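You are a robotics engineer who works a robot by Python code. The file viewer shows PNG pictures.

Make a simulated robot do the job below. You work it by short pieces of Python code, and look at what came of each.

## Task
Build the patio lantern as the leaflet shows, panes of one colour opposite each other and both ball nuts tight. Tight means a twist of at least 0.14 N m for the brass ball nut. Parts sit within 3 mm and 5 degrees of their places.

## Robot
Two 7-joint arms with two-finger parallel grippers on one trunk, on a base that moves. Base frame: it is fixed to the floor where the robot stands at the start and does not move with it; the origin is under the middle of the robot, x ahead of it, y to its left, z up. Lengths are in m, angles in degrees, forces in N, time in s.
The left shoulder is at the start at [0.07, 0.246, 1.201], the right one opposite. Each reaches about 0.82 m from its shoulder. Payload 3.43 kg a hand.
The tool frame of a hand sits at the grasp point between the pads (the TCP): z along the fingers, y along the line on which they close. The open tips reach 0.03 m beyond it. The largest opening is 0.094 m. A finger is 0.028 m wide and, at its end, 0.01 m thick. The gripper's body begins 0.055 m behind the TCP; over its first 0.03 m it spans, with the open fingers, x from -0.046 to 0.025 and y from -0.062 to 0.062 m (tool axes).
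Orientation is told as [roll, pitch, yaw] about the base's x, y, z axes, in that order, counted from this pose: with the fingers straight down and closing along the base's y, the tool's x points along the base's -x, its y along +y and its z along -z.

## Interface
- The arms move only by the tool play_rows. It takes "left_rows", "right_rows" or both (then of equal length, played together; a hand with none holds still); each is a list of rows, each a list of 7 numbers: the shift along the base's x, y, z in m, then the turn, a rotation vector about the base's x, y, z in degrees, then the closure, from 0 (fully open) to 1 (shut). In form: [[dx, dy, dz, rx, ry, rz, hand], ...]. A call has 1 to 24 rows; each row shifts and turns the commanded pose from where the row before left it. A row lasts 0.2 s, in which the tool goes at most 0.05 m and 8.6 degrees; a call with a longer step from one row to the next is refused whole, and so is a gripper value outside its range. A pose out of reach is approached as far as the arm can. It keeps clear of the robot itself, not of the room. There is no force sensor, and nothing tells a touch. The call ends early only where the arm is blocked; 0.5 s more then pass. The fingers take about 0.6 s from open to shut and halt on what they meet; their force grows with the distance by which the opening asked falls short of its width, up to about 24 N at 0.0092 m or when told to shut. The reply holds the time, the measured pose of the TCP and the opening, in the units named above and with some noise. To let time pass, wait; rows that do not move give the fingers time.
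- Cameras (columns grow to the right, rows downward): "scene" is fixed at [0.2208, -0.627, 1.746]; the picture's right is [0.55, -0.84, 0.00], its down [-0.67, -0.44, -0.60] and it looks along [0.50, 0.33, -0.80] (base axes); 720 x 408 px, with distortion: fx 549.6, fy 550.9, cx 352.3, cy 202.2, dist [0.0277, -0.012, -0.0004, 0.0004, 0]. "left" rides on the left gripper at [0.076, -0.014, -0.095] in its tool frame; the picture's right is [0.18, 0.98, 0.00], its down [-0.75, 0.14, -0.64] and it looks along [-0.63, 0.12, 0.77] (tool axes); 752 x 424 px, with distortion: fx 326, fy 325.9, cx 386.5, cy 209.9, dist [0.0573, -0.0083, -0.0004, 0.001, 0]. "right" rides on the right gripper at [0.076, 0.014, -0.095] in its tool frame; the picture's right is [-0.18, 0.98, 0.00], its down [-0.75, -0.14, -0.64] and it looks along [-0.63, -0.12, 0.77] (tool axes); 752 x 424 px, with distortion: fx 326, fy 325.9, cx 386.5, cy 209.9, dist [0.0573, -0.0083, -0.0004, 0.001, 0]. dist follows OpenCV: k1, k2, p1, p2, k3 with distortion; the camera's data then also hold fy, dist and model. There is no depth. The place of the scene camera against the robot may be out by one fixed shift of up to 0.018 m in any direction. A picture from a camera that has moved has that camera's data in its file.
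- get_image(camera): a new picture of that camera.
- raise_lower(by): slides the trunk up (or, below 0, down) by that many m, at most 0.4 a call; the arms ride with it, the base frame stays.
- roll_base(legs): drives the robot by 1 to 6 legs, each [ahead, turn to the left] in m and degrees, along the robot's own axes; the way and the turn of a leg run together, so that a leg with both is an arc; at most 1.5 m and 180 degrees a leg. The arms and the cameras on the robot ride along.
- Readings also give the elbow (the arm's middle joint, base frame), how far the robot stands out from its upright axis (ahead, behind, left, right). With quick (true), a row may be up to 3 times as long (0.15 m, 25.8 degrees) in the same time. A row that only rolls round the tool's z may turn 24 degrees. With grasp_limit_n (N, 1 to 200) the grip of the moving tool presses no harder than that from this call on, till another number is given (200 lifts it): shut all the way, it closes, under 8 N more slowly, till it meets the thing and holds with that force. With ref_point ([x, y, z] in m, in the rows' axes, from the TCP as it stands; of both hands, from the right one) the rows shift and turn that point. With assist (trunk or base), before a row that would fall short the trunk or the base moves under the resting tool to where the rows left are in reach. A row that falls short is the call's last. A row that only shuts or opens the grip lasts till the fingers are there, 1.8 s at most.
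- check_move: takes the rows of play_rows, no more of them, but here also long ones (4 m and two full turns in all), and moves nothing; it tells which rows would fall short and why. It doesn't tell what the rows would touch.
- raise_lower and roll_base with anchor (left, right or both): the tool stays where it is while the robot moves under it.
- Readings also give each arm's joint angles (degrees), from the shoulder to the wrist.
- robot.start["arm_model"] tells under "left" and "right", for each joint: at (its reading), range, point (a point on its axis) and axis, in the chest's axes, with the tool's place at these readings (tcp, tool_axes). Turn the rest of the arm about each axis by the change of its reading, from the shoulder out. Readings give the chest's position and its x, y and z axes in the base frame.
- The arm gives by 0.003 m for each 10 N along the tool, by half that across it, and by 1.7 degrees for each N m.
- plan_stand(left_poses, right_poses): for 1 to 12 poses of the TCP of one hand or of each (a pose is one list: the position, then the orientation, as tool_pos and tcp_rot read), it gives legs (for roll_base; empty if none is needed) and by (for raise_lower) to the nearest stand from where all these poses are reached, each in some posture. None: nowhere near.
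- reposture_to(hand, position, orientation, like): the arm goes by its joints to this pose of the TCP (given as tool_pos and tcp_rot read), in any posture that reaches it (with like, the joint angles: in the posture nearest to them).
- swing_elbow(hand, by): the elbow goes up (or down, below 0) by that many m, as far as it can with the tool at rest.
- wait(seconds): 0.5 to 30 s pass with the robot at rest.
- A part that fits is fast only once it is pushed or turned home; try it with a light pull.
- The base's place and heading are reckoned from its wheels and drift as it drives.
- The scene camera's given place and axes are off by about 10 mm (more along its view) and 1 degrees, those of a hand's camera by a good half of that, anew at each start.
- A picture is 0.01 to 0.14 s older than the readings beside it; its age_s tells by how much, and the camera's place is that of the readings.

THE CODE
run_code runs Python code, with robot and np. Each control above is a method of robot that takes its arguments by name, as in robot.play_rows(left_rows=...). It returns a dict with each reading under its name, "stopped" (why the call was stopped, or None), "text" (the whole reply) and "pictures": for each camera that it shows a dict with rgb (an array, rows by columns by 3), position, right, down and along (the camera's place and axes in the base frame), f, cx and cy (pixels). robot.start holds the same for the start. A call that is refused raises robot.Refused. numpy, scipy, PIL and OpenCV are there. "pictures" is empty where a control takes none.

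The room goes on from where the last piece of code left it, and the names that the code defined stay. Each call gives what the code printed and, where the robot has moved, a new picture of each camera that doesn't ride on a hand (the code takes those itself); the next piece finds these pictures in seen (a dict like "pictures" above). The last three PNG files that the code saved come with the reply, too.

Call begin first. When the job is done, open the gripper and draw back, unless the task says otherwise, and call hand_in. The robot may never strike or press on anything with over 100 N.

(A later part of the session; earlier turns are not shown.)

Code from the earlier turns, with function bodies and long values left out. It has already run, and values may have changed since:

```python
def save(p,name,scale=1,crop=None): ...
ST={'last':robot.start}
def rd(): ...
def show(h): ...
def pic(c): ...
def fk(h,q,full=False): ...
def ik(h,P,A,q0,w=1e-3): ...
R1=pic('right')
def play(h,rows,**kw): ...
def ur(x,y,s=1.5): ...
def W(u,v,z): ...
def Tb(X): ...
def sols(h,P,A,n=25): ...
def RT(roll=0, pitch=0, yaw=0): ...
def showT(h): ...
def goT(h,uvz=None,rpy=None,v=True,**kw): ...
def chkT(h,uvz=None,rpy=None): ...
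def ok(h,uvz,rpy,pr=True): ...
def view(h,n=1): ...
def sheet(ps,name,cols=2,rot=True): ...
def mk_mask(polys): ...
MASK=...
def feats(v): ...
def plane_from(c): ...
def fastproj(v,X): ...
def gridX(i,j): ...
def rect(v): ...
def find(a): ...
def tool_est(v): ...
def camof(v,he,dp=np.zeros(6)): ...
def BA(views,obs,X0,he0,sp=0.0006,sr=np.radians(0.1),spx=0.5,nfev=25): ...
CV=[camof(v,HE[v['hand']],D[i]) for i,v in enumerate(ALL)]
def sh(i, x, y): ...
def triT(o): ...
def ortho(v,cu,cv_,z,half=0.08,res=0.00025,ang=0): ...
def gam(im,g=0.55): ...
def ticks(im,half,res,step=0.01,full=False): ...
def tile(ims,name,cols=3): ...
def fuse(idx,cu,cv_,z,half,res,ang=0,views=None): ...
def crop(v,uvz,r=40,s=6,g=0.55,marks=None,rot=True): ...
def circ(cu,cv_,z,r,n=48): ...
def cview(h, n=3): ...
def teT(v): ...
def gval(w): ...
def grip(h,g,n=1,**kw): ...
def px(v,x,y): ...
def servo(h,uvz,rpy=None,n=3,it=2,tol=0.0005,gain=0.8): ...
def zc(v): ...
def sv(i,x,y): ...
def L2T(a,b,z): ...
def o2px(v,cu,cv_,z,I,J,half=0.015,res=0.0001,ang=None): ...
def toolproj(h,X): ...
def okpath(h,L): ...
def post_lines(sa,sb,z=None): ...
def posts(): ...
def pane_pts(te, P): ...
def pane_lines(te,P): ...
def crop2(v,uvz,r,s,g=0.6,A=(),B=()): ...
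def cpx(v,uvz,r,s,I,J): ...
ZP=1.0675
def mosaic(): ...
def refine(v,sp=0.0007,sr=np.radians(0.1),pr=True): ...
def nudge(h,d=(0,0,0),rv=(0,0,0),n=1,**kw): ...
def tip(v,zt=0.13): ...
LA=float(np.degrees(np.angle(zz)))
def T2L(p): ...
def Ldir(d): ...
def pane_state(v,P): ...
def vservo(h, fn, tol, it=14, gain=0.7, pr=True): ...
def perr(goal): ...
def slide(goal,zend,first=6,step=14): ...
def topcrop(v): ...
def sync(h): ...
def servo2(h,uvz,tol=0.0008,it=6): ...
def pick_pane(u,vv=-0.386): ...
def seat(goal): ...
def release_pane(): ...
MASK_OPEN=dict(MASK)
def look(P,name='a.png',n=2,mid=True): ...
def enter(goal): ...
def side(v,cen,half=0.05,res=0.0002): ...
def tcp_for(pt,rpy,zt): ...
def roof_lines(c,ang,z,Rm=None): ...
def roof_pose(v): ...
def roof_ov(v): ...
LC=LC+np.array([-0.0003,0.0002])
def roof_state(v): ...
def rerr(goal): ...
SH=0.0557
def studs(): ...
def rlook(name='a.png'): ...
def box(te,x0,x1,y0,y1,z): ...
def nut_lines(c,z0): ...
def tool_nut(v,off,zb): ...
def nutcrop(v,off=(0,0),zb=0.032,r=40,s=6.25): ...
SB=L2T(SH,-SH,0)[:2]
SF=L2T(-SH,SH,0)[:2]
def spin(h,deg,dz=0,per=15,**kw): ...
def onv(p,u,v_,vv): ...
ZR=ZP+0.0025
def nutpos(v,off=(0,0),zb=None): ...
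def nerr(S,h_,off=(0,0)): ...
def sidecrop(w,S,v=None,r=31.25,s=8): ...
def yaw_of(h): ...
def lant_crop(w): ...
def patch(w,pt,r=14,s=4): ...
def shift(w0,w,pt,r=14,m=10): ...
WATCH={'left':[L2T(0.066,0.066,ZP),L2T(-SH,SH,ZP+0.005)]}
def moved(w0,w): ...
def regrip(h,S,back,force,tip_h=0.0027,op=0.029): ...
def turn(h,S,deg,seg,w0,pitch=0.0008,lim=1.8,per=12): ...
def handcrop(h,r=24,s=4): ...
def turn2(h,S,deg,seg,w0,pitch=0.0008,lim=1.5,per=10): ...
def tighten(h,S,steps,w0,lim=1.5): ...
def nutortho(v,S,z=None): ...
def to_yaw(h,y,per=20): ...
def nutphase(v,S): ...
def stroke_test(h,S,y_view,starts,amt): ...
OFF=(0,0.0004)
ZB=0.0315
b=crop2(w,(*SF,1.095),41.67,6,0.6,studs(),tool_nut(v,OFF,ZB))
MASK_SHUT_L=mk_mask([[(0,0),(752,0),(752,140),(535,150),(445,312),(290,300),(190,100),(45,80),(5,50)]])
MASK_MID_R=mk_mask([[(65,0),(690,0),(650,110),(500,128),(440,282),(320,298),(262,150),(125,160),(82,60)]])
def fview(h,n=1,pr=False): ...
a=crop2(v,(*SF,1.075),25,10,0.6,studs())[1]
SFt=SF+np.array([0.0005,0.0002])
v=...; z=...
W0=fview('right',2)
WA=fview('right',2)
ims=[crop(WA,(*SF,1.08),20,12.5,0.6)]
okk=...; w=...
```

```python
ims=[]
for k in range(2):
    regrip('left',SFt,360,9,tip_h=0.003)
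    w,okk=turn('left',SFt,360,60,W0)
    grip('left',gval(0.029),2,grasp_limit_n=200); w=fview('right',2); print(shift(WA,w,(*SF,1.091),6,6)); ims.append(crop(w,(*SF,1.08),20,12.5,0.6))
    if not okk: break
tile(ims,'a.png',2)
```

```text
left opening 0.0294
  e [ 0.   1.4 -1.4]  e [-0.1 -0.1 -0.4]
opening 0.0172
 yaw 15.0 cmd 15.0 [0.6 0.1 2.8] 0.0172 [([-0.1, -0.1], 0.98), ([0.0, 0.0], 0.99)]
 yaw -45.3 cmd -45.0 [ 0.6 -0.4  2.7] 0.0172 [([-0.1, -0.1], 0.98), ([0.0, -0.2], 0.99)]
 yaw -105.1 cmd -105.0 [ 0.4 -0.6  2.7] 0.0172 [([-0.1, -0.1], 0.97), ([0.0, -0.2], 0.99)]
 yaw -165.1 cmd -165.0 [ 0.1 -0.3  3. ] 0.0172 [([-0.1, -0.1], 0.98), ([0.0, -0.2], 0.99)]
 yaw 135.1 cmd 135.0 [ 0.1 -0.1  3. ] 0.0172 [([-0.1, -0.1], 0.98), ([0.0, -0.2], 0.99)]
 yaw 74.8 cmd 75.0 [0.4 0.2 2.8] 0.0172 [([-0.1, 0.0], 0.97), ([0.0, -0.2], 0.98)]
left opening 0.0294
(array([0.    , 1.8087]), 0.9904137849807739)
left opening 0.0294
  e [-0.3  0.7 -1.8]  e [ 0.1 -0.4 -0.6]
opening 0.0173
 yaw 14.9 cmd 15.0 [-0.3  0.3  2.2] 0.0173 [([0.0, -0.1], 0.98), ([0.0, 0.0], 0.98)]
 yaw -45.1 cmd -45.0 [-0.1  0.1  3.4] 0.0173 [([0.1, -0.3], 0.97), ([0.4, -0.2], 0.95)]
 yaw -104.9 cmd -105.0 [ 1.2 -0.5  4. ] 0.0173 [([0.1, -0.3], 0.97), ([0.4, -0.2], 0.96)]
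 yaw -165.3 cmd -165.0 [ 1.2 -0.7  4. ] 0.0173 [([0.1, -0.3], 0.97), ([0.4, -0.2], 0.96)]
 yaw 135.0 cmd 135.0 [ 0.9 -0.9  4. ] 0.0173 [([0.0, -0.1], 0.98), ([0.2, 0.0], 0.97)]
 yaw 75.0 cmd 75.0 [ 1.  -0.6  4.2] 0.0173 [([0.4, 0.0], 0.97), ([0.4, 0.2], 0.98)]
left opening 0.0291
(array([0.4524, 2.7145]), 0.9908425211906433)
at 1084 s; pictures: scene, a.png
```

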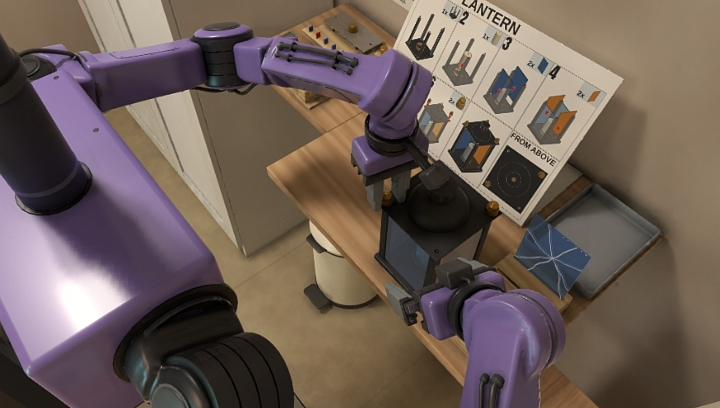

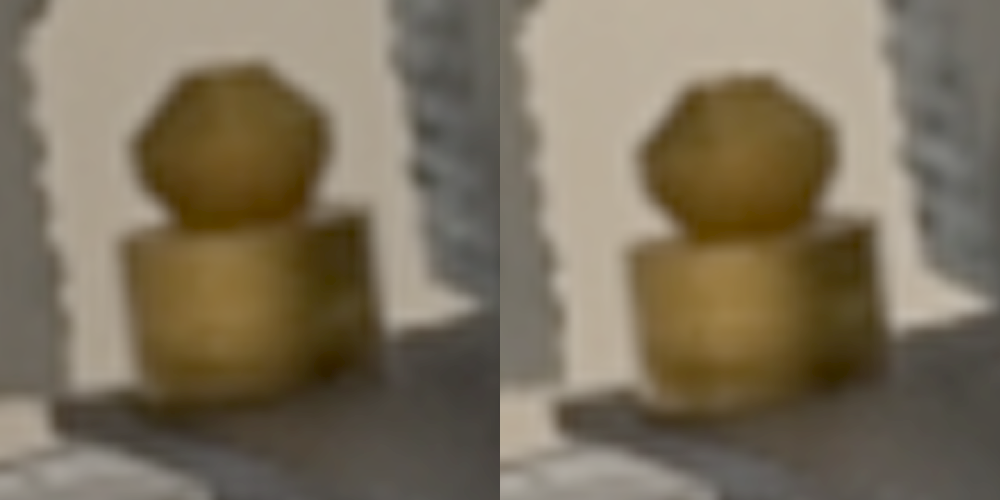

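```python
regrip('left',SFt,360,9,tip_h=0.003)
w,okk,ims=turn2('left',SFt,240,20,W0)
tile(ims,'a.png',7)
```

```text
left opening 0.0291
  e [ 0.2 -0.  -2.1]  e [-0.5 -0.5 -1.1]  e [0.4 0.5 0.1]
opening 0.0171
 lag -0.1 at 55 [-0.2  0.5  1.8] 0.0171 lantern [[0.0, -0.3], [0.2, -0.2]]
 lag -0.2 at 35 [-0.   0.3  2.2] 0.0171 lantern [[0.0, -0.4], [0.2, -0.4]]
 lag 0.0 at 15 [-0.6  0.4  2.5] 0.0171 lantern [[0.1, -0.6], [0.2, -0.4]]
 lag 0.0 at -5 [-0.1  0.4  4.2] 0.0184 lantern [[0.0, -0.1], [0.0, 0.0]]
 lag 0.2 at -25 [-1.3 -0.3  3.9] 0.0181 lantern [[0.0, -0.3], [0.0, -0.2]]
 lag 0.3 at -45 [-1.5  0.1  2.8] 0.0177 lantern [[-0.1, -0.4], [0.0, -0.4]]
 lag 0.2 at -65 [-0.3  0.2  3. ] 0.0181 lantern [[-0.1, -0.4], [0.0, -0.4]]
 lag 0.2 at -85 [-0.1  0.1  3. ] 0.0174 lantern [[0.1, -0.3], [0.2, -0.2]]
 lag 0.1 at -105 [-0.3  0.   3. ] 0.0187 lantern [[0.1, -0.3], [0.2, -0.2]]
 lag 0.1 at -125 [-0.2  0.4  2.7] 0.0171 lantern [[0.0, -0.3], [0.0, -0.2]]
 lag 0.1 at -145 [-0.1  0.5  2.8] 0.0182 lantern [[0.0, -0.6], [0.2, -0.4]]
 lag -0.1 at -165 [-0.6  0.4  2.7] 0.0177 lantern [[0.1, -0.6], [0.2, -0.4]]
at 1111 s; pictures: scene, a.png
```

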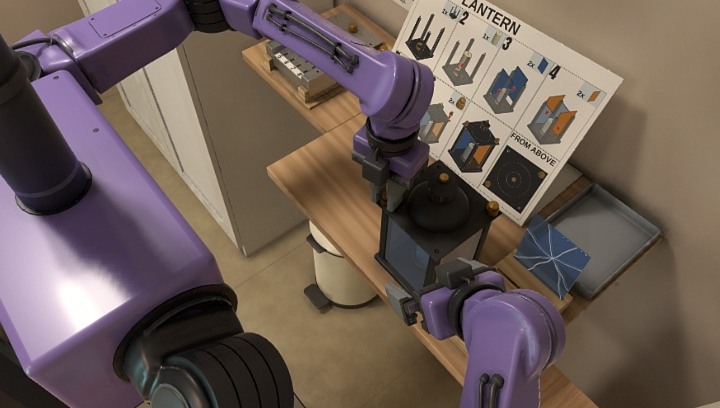

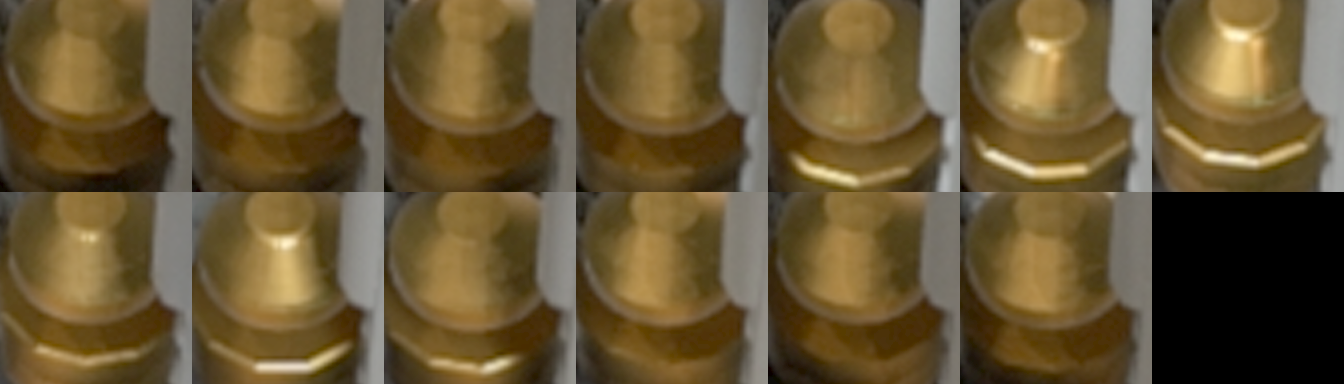

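```python
regrip('left',SFt,235,200,tip_h=0.0023)
W1=fview('right',2); log=[]
for i in range(32):
    spin('left',-7,per=2.5); w=fview('right'); m,info=moved(W1,w); log.append((round(yaw_of('left')),round(ST['last']['left_opening']*1000,1),round(float(m),1)))
    if m>1.5: print('moved',info); break
print(log); showT('left')
```

```text
left opening 0.0288
  e [ 0.6  0.2 -1.7]  e [-0.   0.1 -1.3]  e [-0.1  0.1 -1.3]  e [ 0.1 -0.1  0.8]
opening 0.0179
[(63, 17.7, 0.4), (56, 16.9, 0.4), (49, 16.9, 0.3), (42, 16.9, 0.3), (35, 16.9, 0.4), (28, 16.9, 0.4), (21, 16.9, 0.3), (14, 17.0, 0.4), (7, 17.0, 0.2), (0, 17.0, 0.3), (-7, 17.0, 0.3), (-14, 17.0, 0.2), (-21, 17.0, 0.2), (-28, 17.3, 0.2), (-35, 17.9, 0.2), (-42, 17.8, 0.2), (-49, 17.7, 0.2), (-56, 17.5, 0.2), (-63, 16.9, 0.3), (-70, 16.9, 0.3), (-77, 17.9, 0.3), (-84, 17.8, 0.2), (-91, 18.0, 0.0), (-98, 17.9, 0.2), (-105, 17.2, 0.2), (-112, 16.9, 0.2), (-119, 17.3, 0.1), (-126, 17.6, 0.2), (-133, 17.8, 0.1), (-140, 18.0, 0.3), (-147, 17.9, 0.3), (-154, 17.5, 0.1)]
left t 1167.4 uvz [ 0.7655 -0.173   1.1033] rpy [  -0.1    0.  -153.6] open 0.0175 q [98.8, 6.1, 88.2, 90.8, -46.5, -108.2, -34.2]
at 1167 s; pictures: scene
```

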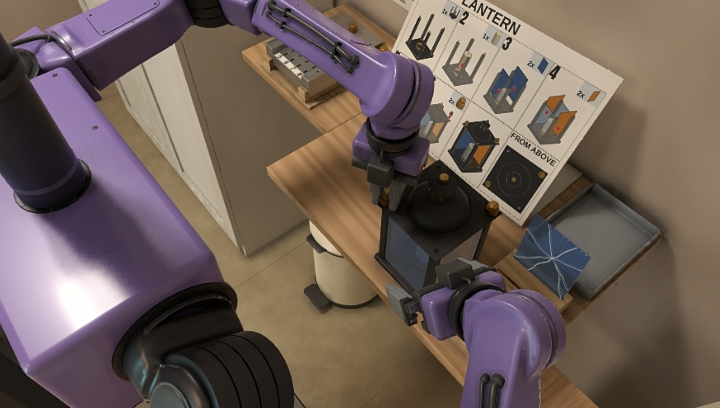

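```python
grip('left',gval(0.031),2); spin('left',124,per=20)
ims=stroke_test('left',SFt,-30,[-15,-27,-5,-38],30)
tile(ims,'a.png',5); print(moved(W0,fview('right')))
```

```text
left opening 0.0313
left opening 0.0313
  e [ 0.9  0.2 -0.5]
left opening 0.0173
-15 [0.0168, 0.0168, 0.0173, 0.0177, 0.018]
left opening 0.0309
  e [ 0.8 -0.6 -0.1]
left opening 0.0167
-27 [0.0172, 0.0177, 0.0177, 0.0181, 0.0179]
left opening 0.031
  e [ 0.4  0.3 -0.4]
left opening 0.0181
-5 [0.018, 0.0176, 0.0173, 0.0167, 0.0169]
left opening 0.0312
  e [-0.1 -0.3 -0.6]
left opening 0.0178
-38 [0.0177, 0.0182, 0.0179, 0.0178, 0.0175]
left opening 0.0313
(np.float64(0.21229623166128272), [([-0.1, -0.1], 0.98), ([0.2, 0.0], 1.0)])
at 1208 s; pictures: scene, a.png
```

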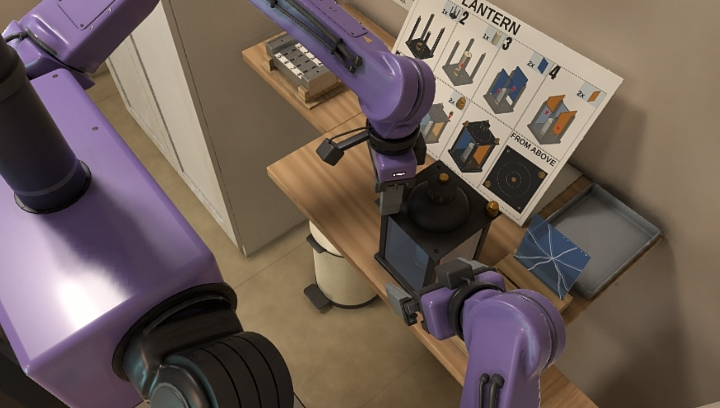

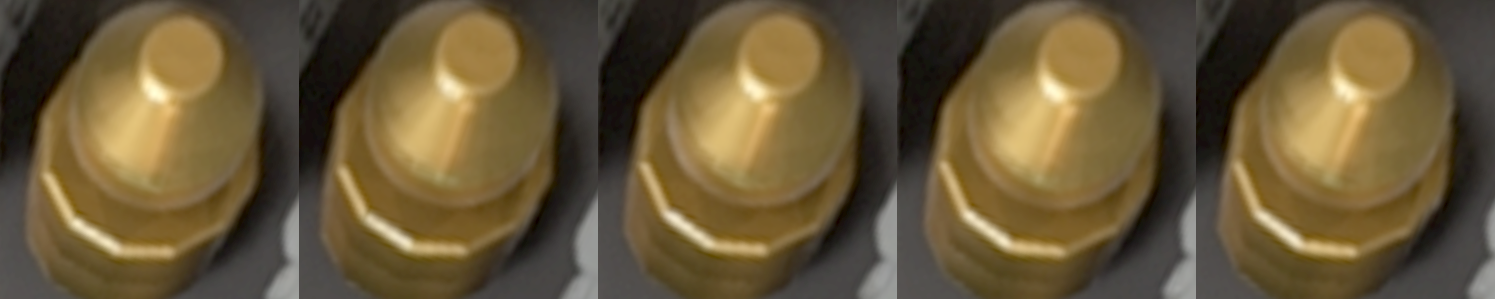

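```python
def fric_test(h,S):
    servo2(h,(*S,ZR+0.0355),0.0008,4)
    play(h,[[0,0,0,0,0,0,1.0]],grasp_limit_n=9); rd()
    o='left' if h=='right' else 'right'
    v=fview(h); z0=teT(v)[0][2]; w0=fview(o); pt=Tb(v['te'][0])-[0,0,0.008]
    for k in range(1,7):
        nudge(h,(0,0,-0.001)); v=fview(h); w=fview(o)
        dz=(teT(v)[0][2]-z0)*1000; print('cmd',-k,'moved %.2f'%dz,'other cam',shift(w0,w,pt,16,8)[0].round(2),'force about %.1f N'%((k+dz)/0.3))
        if dz<-2.5: break
    nudge(h,(0,0,0.001*k),n=2); grip(h,gval(0.031),2,grasp_limit_n=200)
fric_test('left',SFt); showT('left')
```

```text
e [0.  0.3 2.5]  e [ 0.6 -0.   0.9]  e [ 0.5 -0.1  0.9]  e [-0.4  0.9  0.8]
cmd -1 moved -0.14 other cam [ 0.   -0.23] force about 2.9 N
cmd -2 moved -0.37 other cam [ 0.   -0.23] force about 5.4 N
cmd -3 moved -0.58 other cam [0.   0.23] force about 8.1 N
cmd -4 moved -0.66 other cam [0.23 0.45] force about 11.1 N
cmd -5 moved -2.46 other cam [0.45 2.49] force about 8.5 N
cmd -6 moved -2.77 other cam [0.68 3.17] force about 10.8 N
left opening 0.0316
left t 1225.7 uvz [ 0.7659 -0.1712  1.1072] rpy [ -0.4   0.  -29.8] open 0.0316 q [122.2, 1.4, 66.3, 91.0, -31.8, -83.0, 70.8]
at 1226 s; pictures: scene
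```

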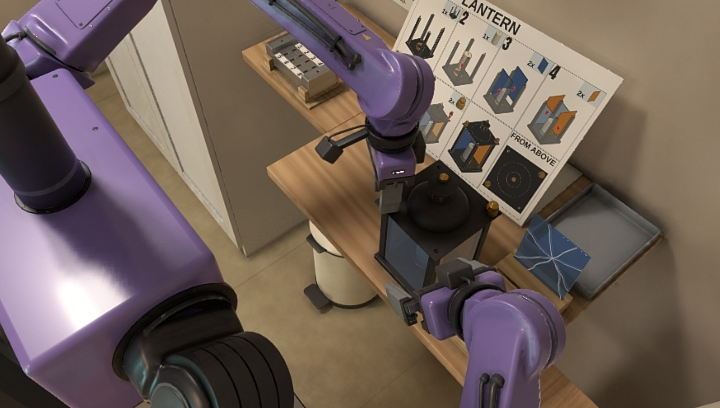

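```python
goT('left',(*SFt,1.19),step=0.012,v=False)
goT('left',(0.86,0.05,1.17),(0,-30,-90),g=0,v=False)
goT('left',(0.945,-0.13,1.108),(0,-45,-105),step=0.02,v=False)
goT('right',(0.72,-0.35,1.20),(0,-15,60),g=gval(0.031),v=False)
goT('right',(0.80,-0.34,1.21),(0,0,20),v=False)
goT('right',(*SB,1.19),(0,0,0),v=False)
goT('right',(*SB,1.135),(0,0,0),step=0.012,v=False); servo2('right',(*SB,1.135),0.001,4)
goT('right',(*SB,ZR+0.033),(0,0,0),step=0.006)
WATCH['left']=[L2T(0.066,0.066,ZP),L2T(-SH,SH,ZP+0.014)]; W1=fview('left',2)
ims=stroke_test('right',SB,-25,[10,-12],48)
tile(ims,'a.png',3); print(moved(W1,fview('left')))
```

```text
e [-0.2  0.4  6.8]  e [-0.4  0.3  1.6]  e [ 0.1 -0.3  0.4]
right t 1243.6 uvz [ 0.8738 -0.2864  1.1012] rpy [-0.2 -0.1  0. ] open 0.031 q [129.6, 34.2, 44.6, 95.6, -34.6, -82.6, 66.0]
right opening 0.031
  e [-0.2  0.5 -0.4]
right opening 0.0175
10 [0.017, 0.0168, 0.0173, 0.0177, 0.0176, 0.0181, 0.0178, 0.0175]
right opening 0.0313
  e [-0.4  0.9 -0.9]
right opening 0.0178
-12 [0.0179, 0.0183, 0.018, 0.018, 0.0173, 0.0169, 0.017, 0.0175]
right opening 0.0305
(np.float64(0.19150346979581753), [([0.0, 0.0], 1.0), ([0.2, 0.0], 1.0)])
at 1270 s; pictures: scene, a.png
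```

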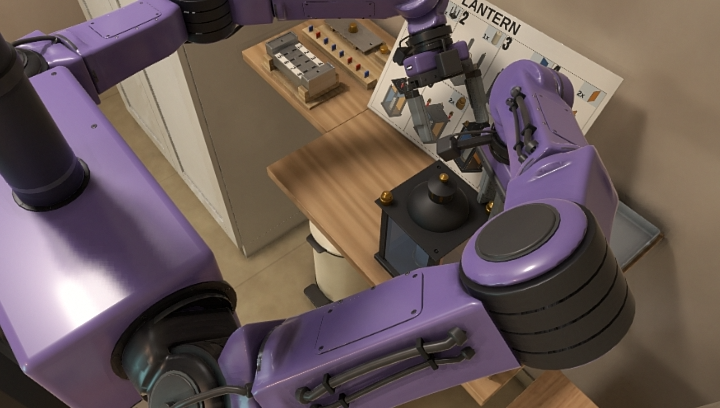

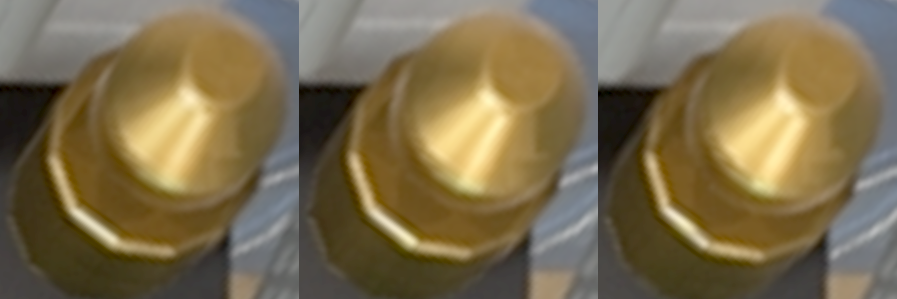

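```python
goT('right',(*SB,1.21),step=0.012,v=False)
goT('right',(0.74,-0.36,1.21),(0,0,30),g=0,v=False)
goT('left',(0.88,0.03,1.13),(0,-30,-90),v=False)
goT('left',(0.74,0.0,1.08),(0,-25,-70),v=False)
w=fview('left',2,True); v=fview('right',2,True)
goT('right',(0.68,-0.33,1.14),(0,-10,35),v=False); v2=fview('right',2,True)
mk=roof_lines(LC,LA,ZP)[:1]+[circ(*LC,0.994,0.022),circ(*LC,0.926,0.024)]
tile([crop2(w,(*LC,1.02),150,2.5,0.7,mk)[1],crop2(v2,(*LC,1.0),150,2.5,0.7,mk)[1]],'a.png',2)
goT('right',(0.66,-0.38,1.2),(0,0,20),v=False)
goT('left',(0.68,0.14,1.18),(0,0,-20))
robot.wait(seconds=2)
S2=pic('scene'); save(S2,'s.png',3,(230,0,690,408))
```

```text
refine left 26 px 0.06 [ 0.03  0.1  -0.15] [0.01 0.01 0.  ]
refine: few points 5
refine: few points 1
left t 1285.3 uvz [0.6812 0.1435 1.1807] rpy [ -0.3  -0.4 -19.7] open 0.0941 q [138.5, 72.7, 64.7, 136.9, -26.5, -116.0, 81.3]
at 1287 s; pictures: scene, a.png, s.png
```

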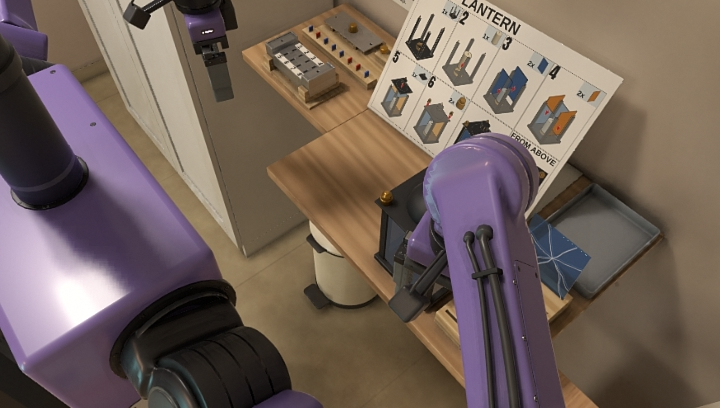

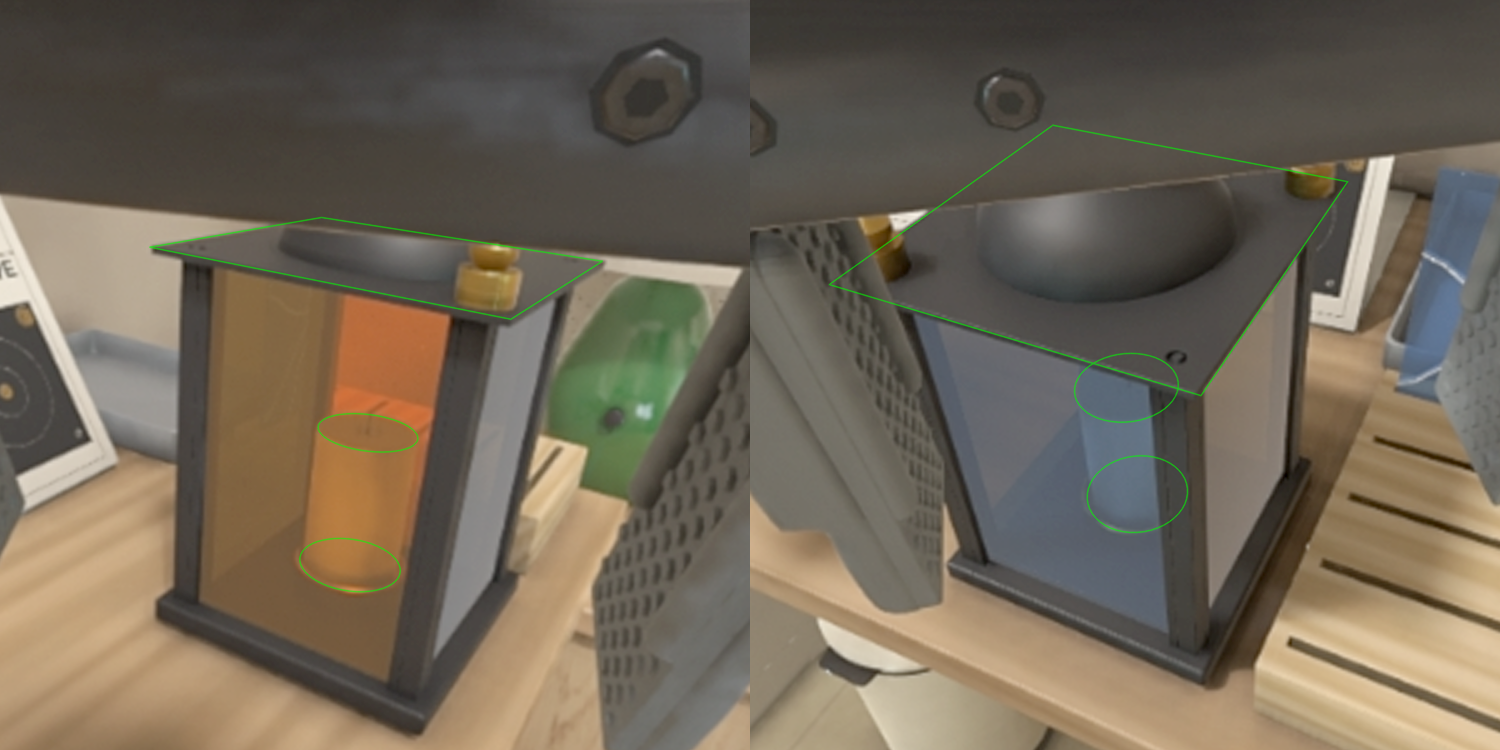

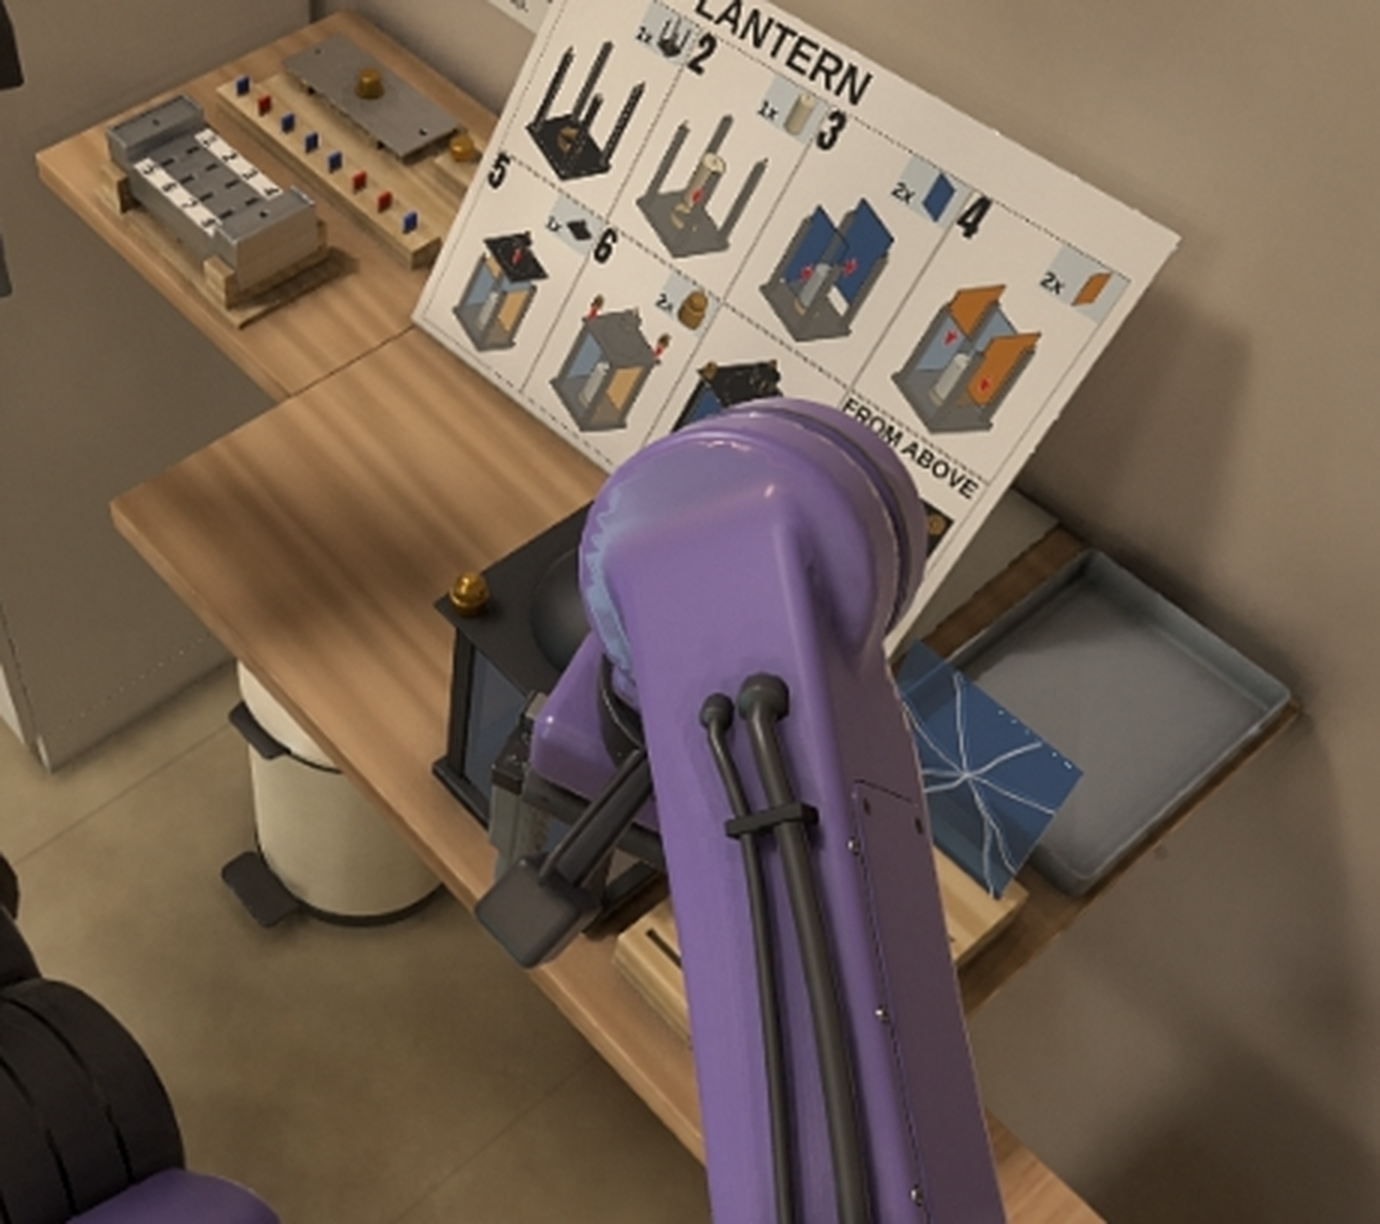

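```python
goT('right',(0.68,-0.36,1.21),(0,0,-60),v=False)
v=cview('right',1)
k0=CV[8]; 
def ov(x): return gam(fuse(None,0.62,-0.66,0.85,0.25,0.0007,views=[x]),0.9)
o=dict(R1); o['hand']='right'
tile([crop(v,(0.6,-0.68,0.9),200,1.75,0.9,[[(0.7608,-0.6393,0.896)],[(0.5236,-0.6376,0.8924)]]),crop(k0,(0.6,-0.68,0.9),200,1.75,0.9,[[(0.7608,-0.6393,0.896)],[(0.5236,-0.6376,0.8924)]])],'a.png',2)
goT('right',(0.66,-0.42,1.22),(0,0,0))
```

```text
right t 1292.9 uvz [ 0.6585 -0.421   1.2185] rpy [0.  0.1 0.2] open 0.0937 q [158.2, 90.9, 55.0, 133.5, -3.4, -151.4, 110.6]
at 1293 s; pictures: scene, a.png
```

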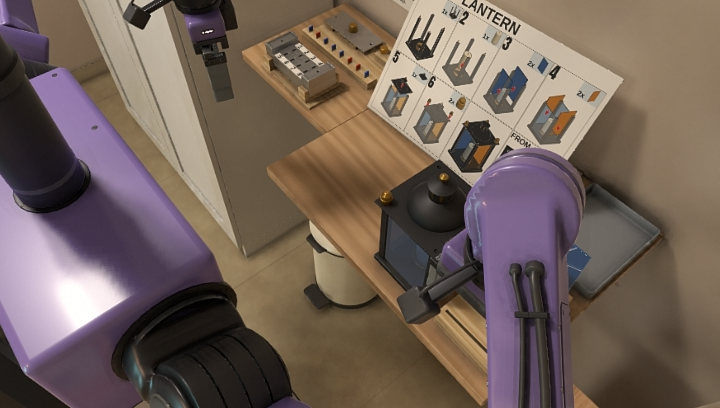

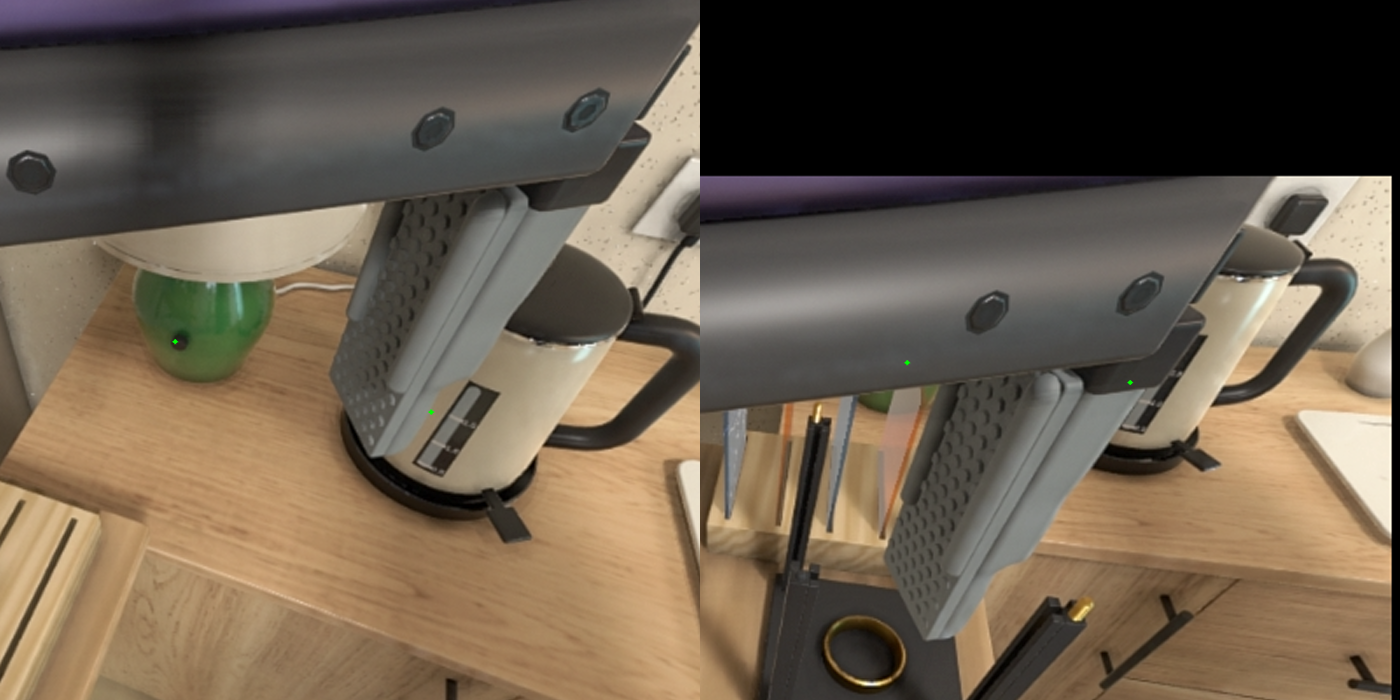

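Request:
hand_in()

```text
Handed in.
```

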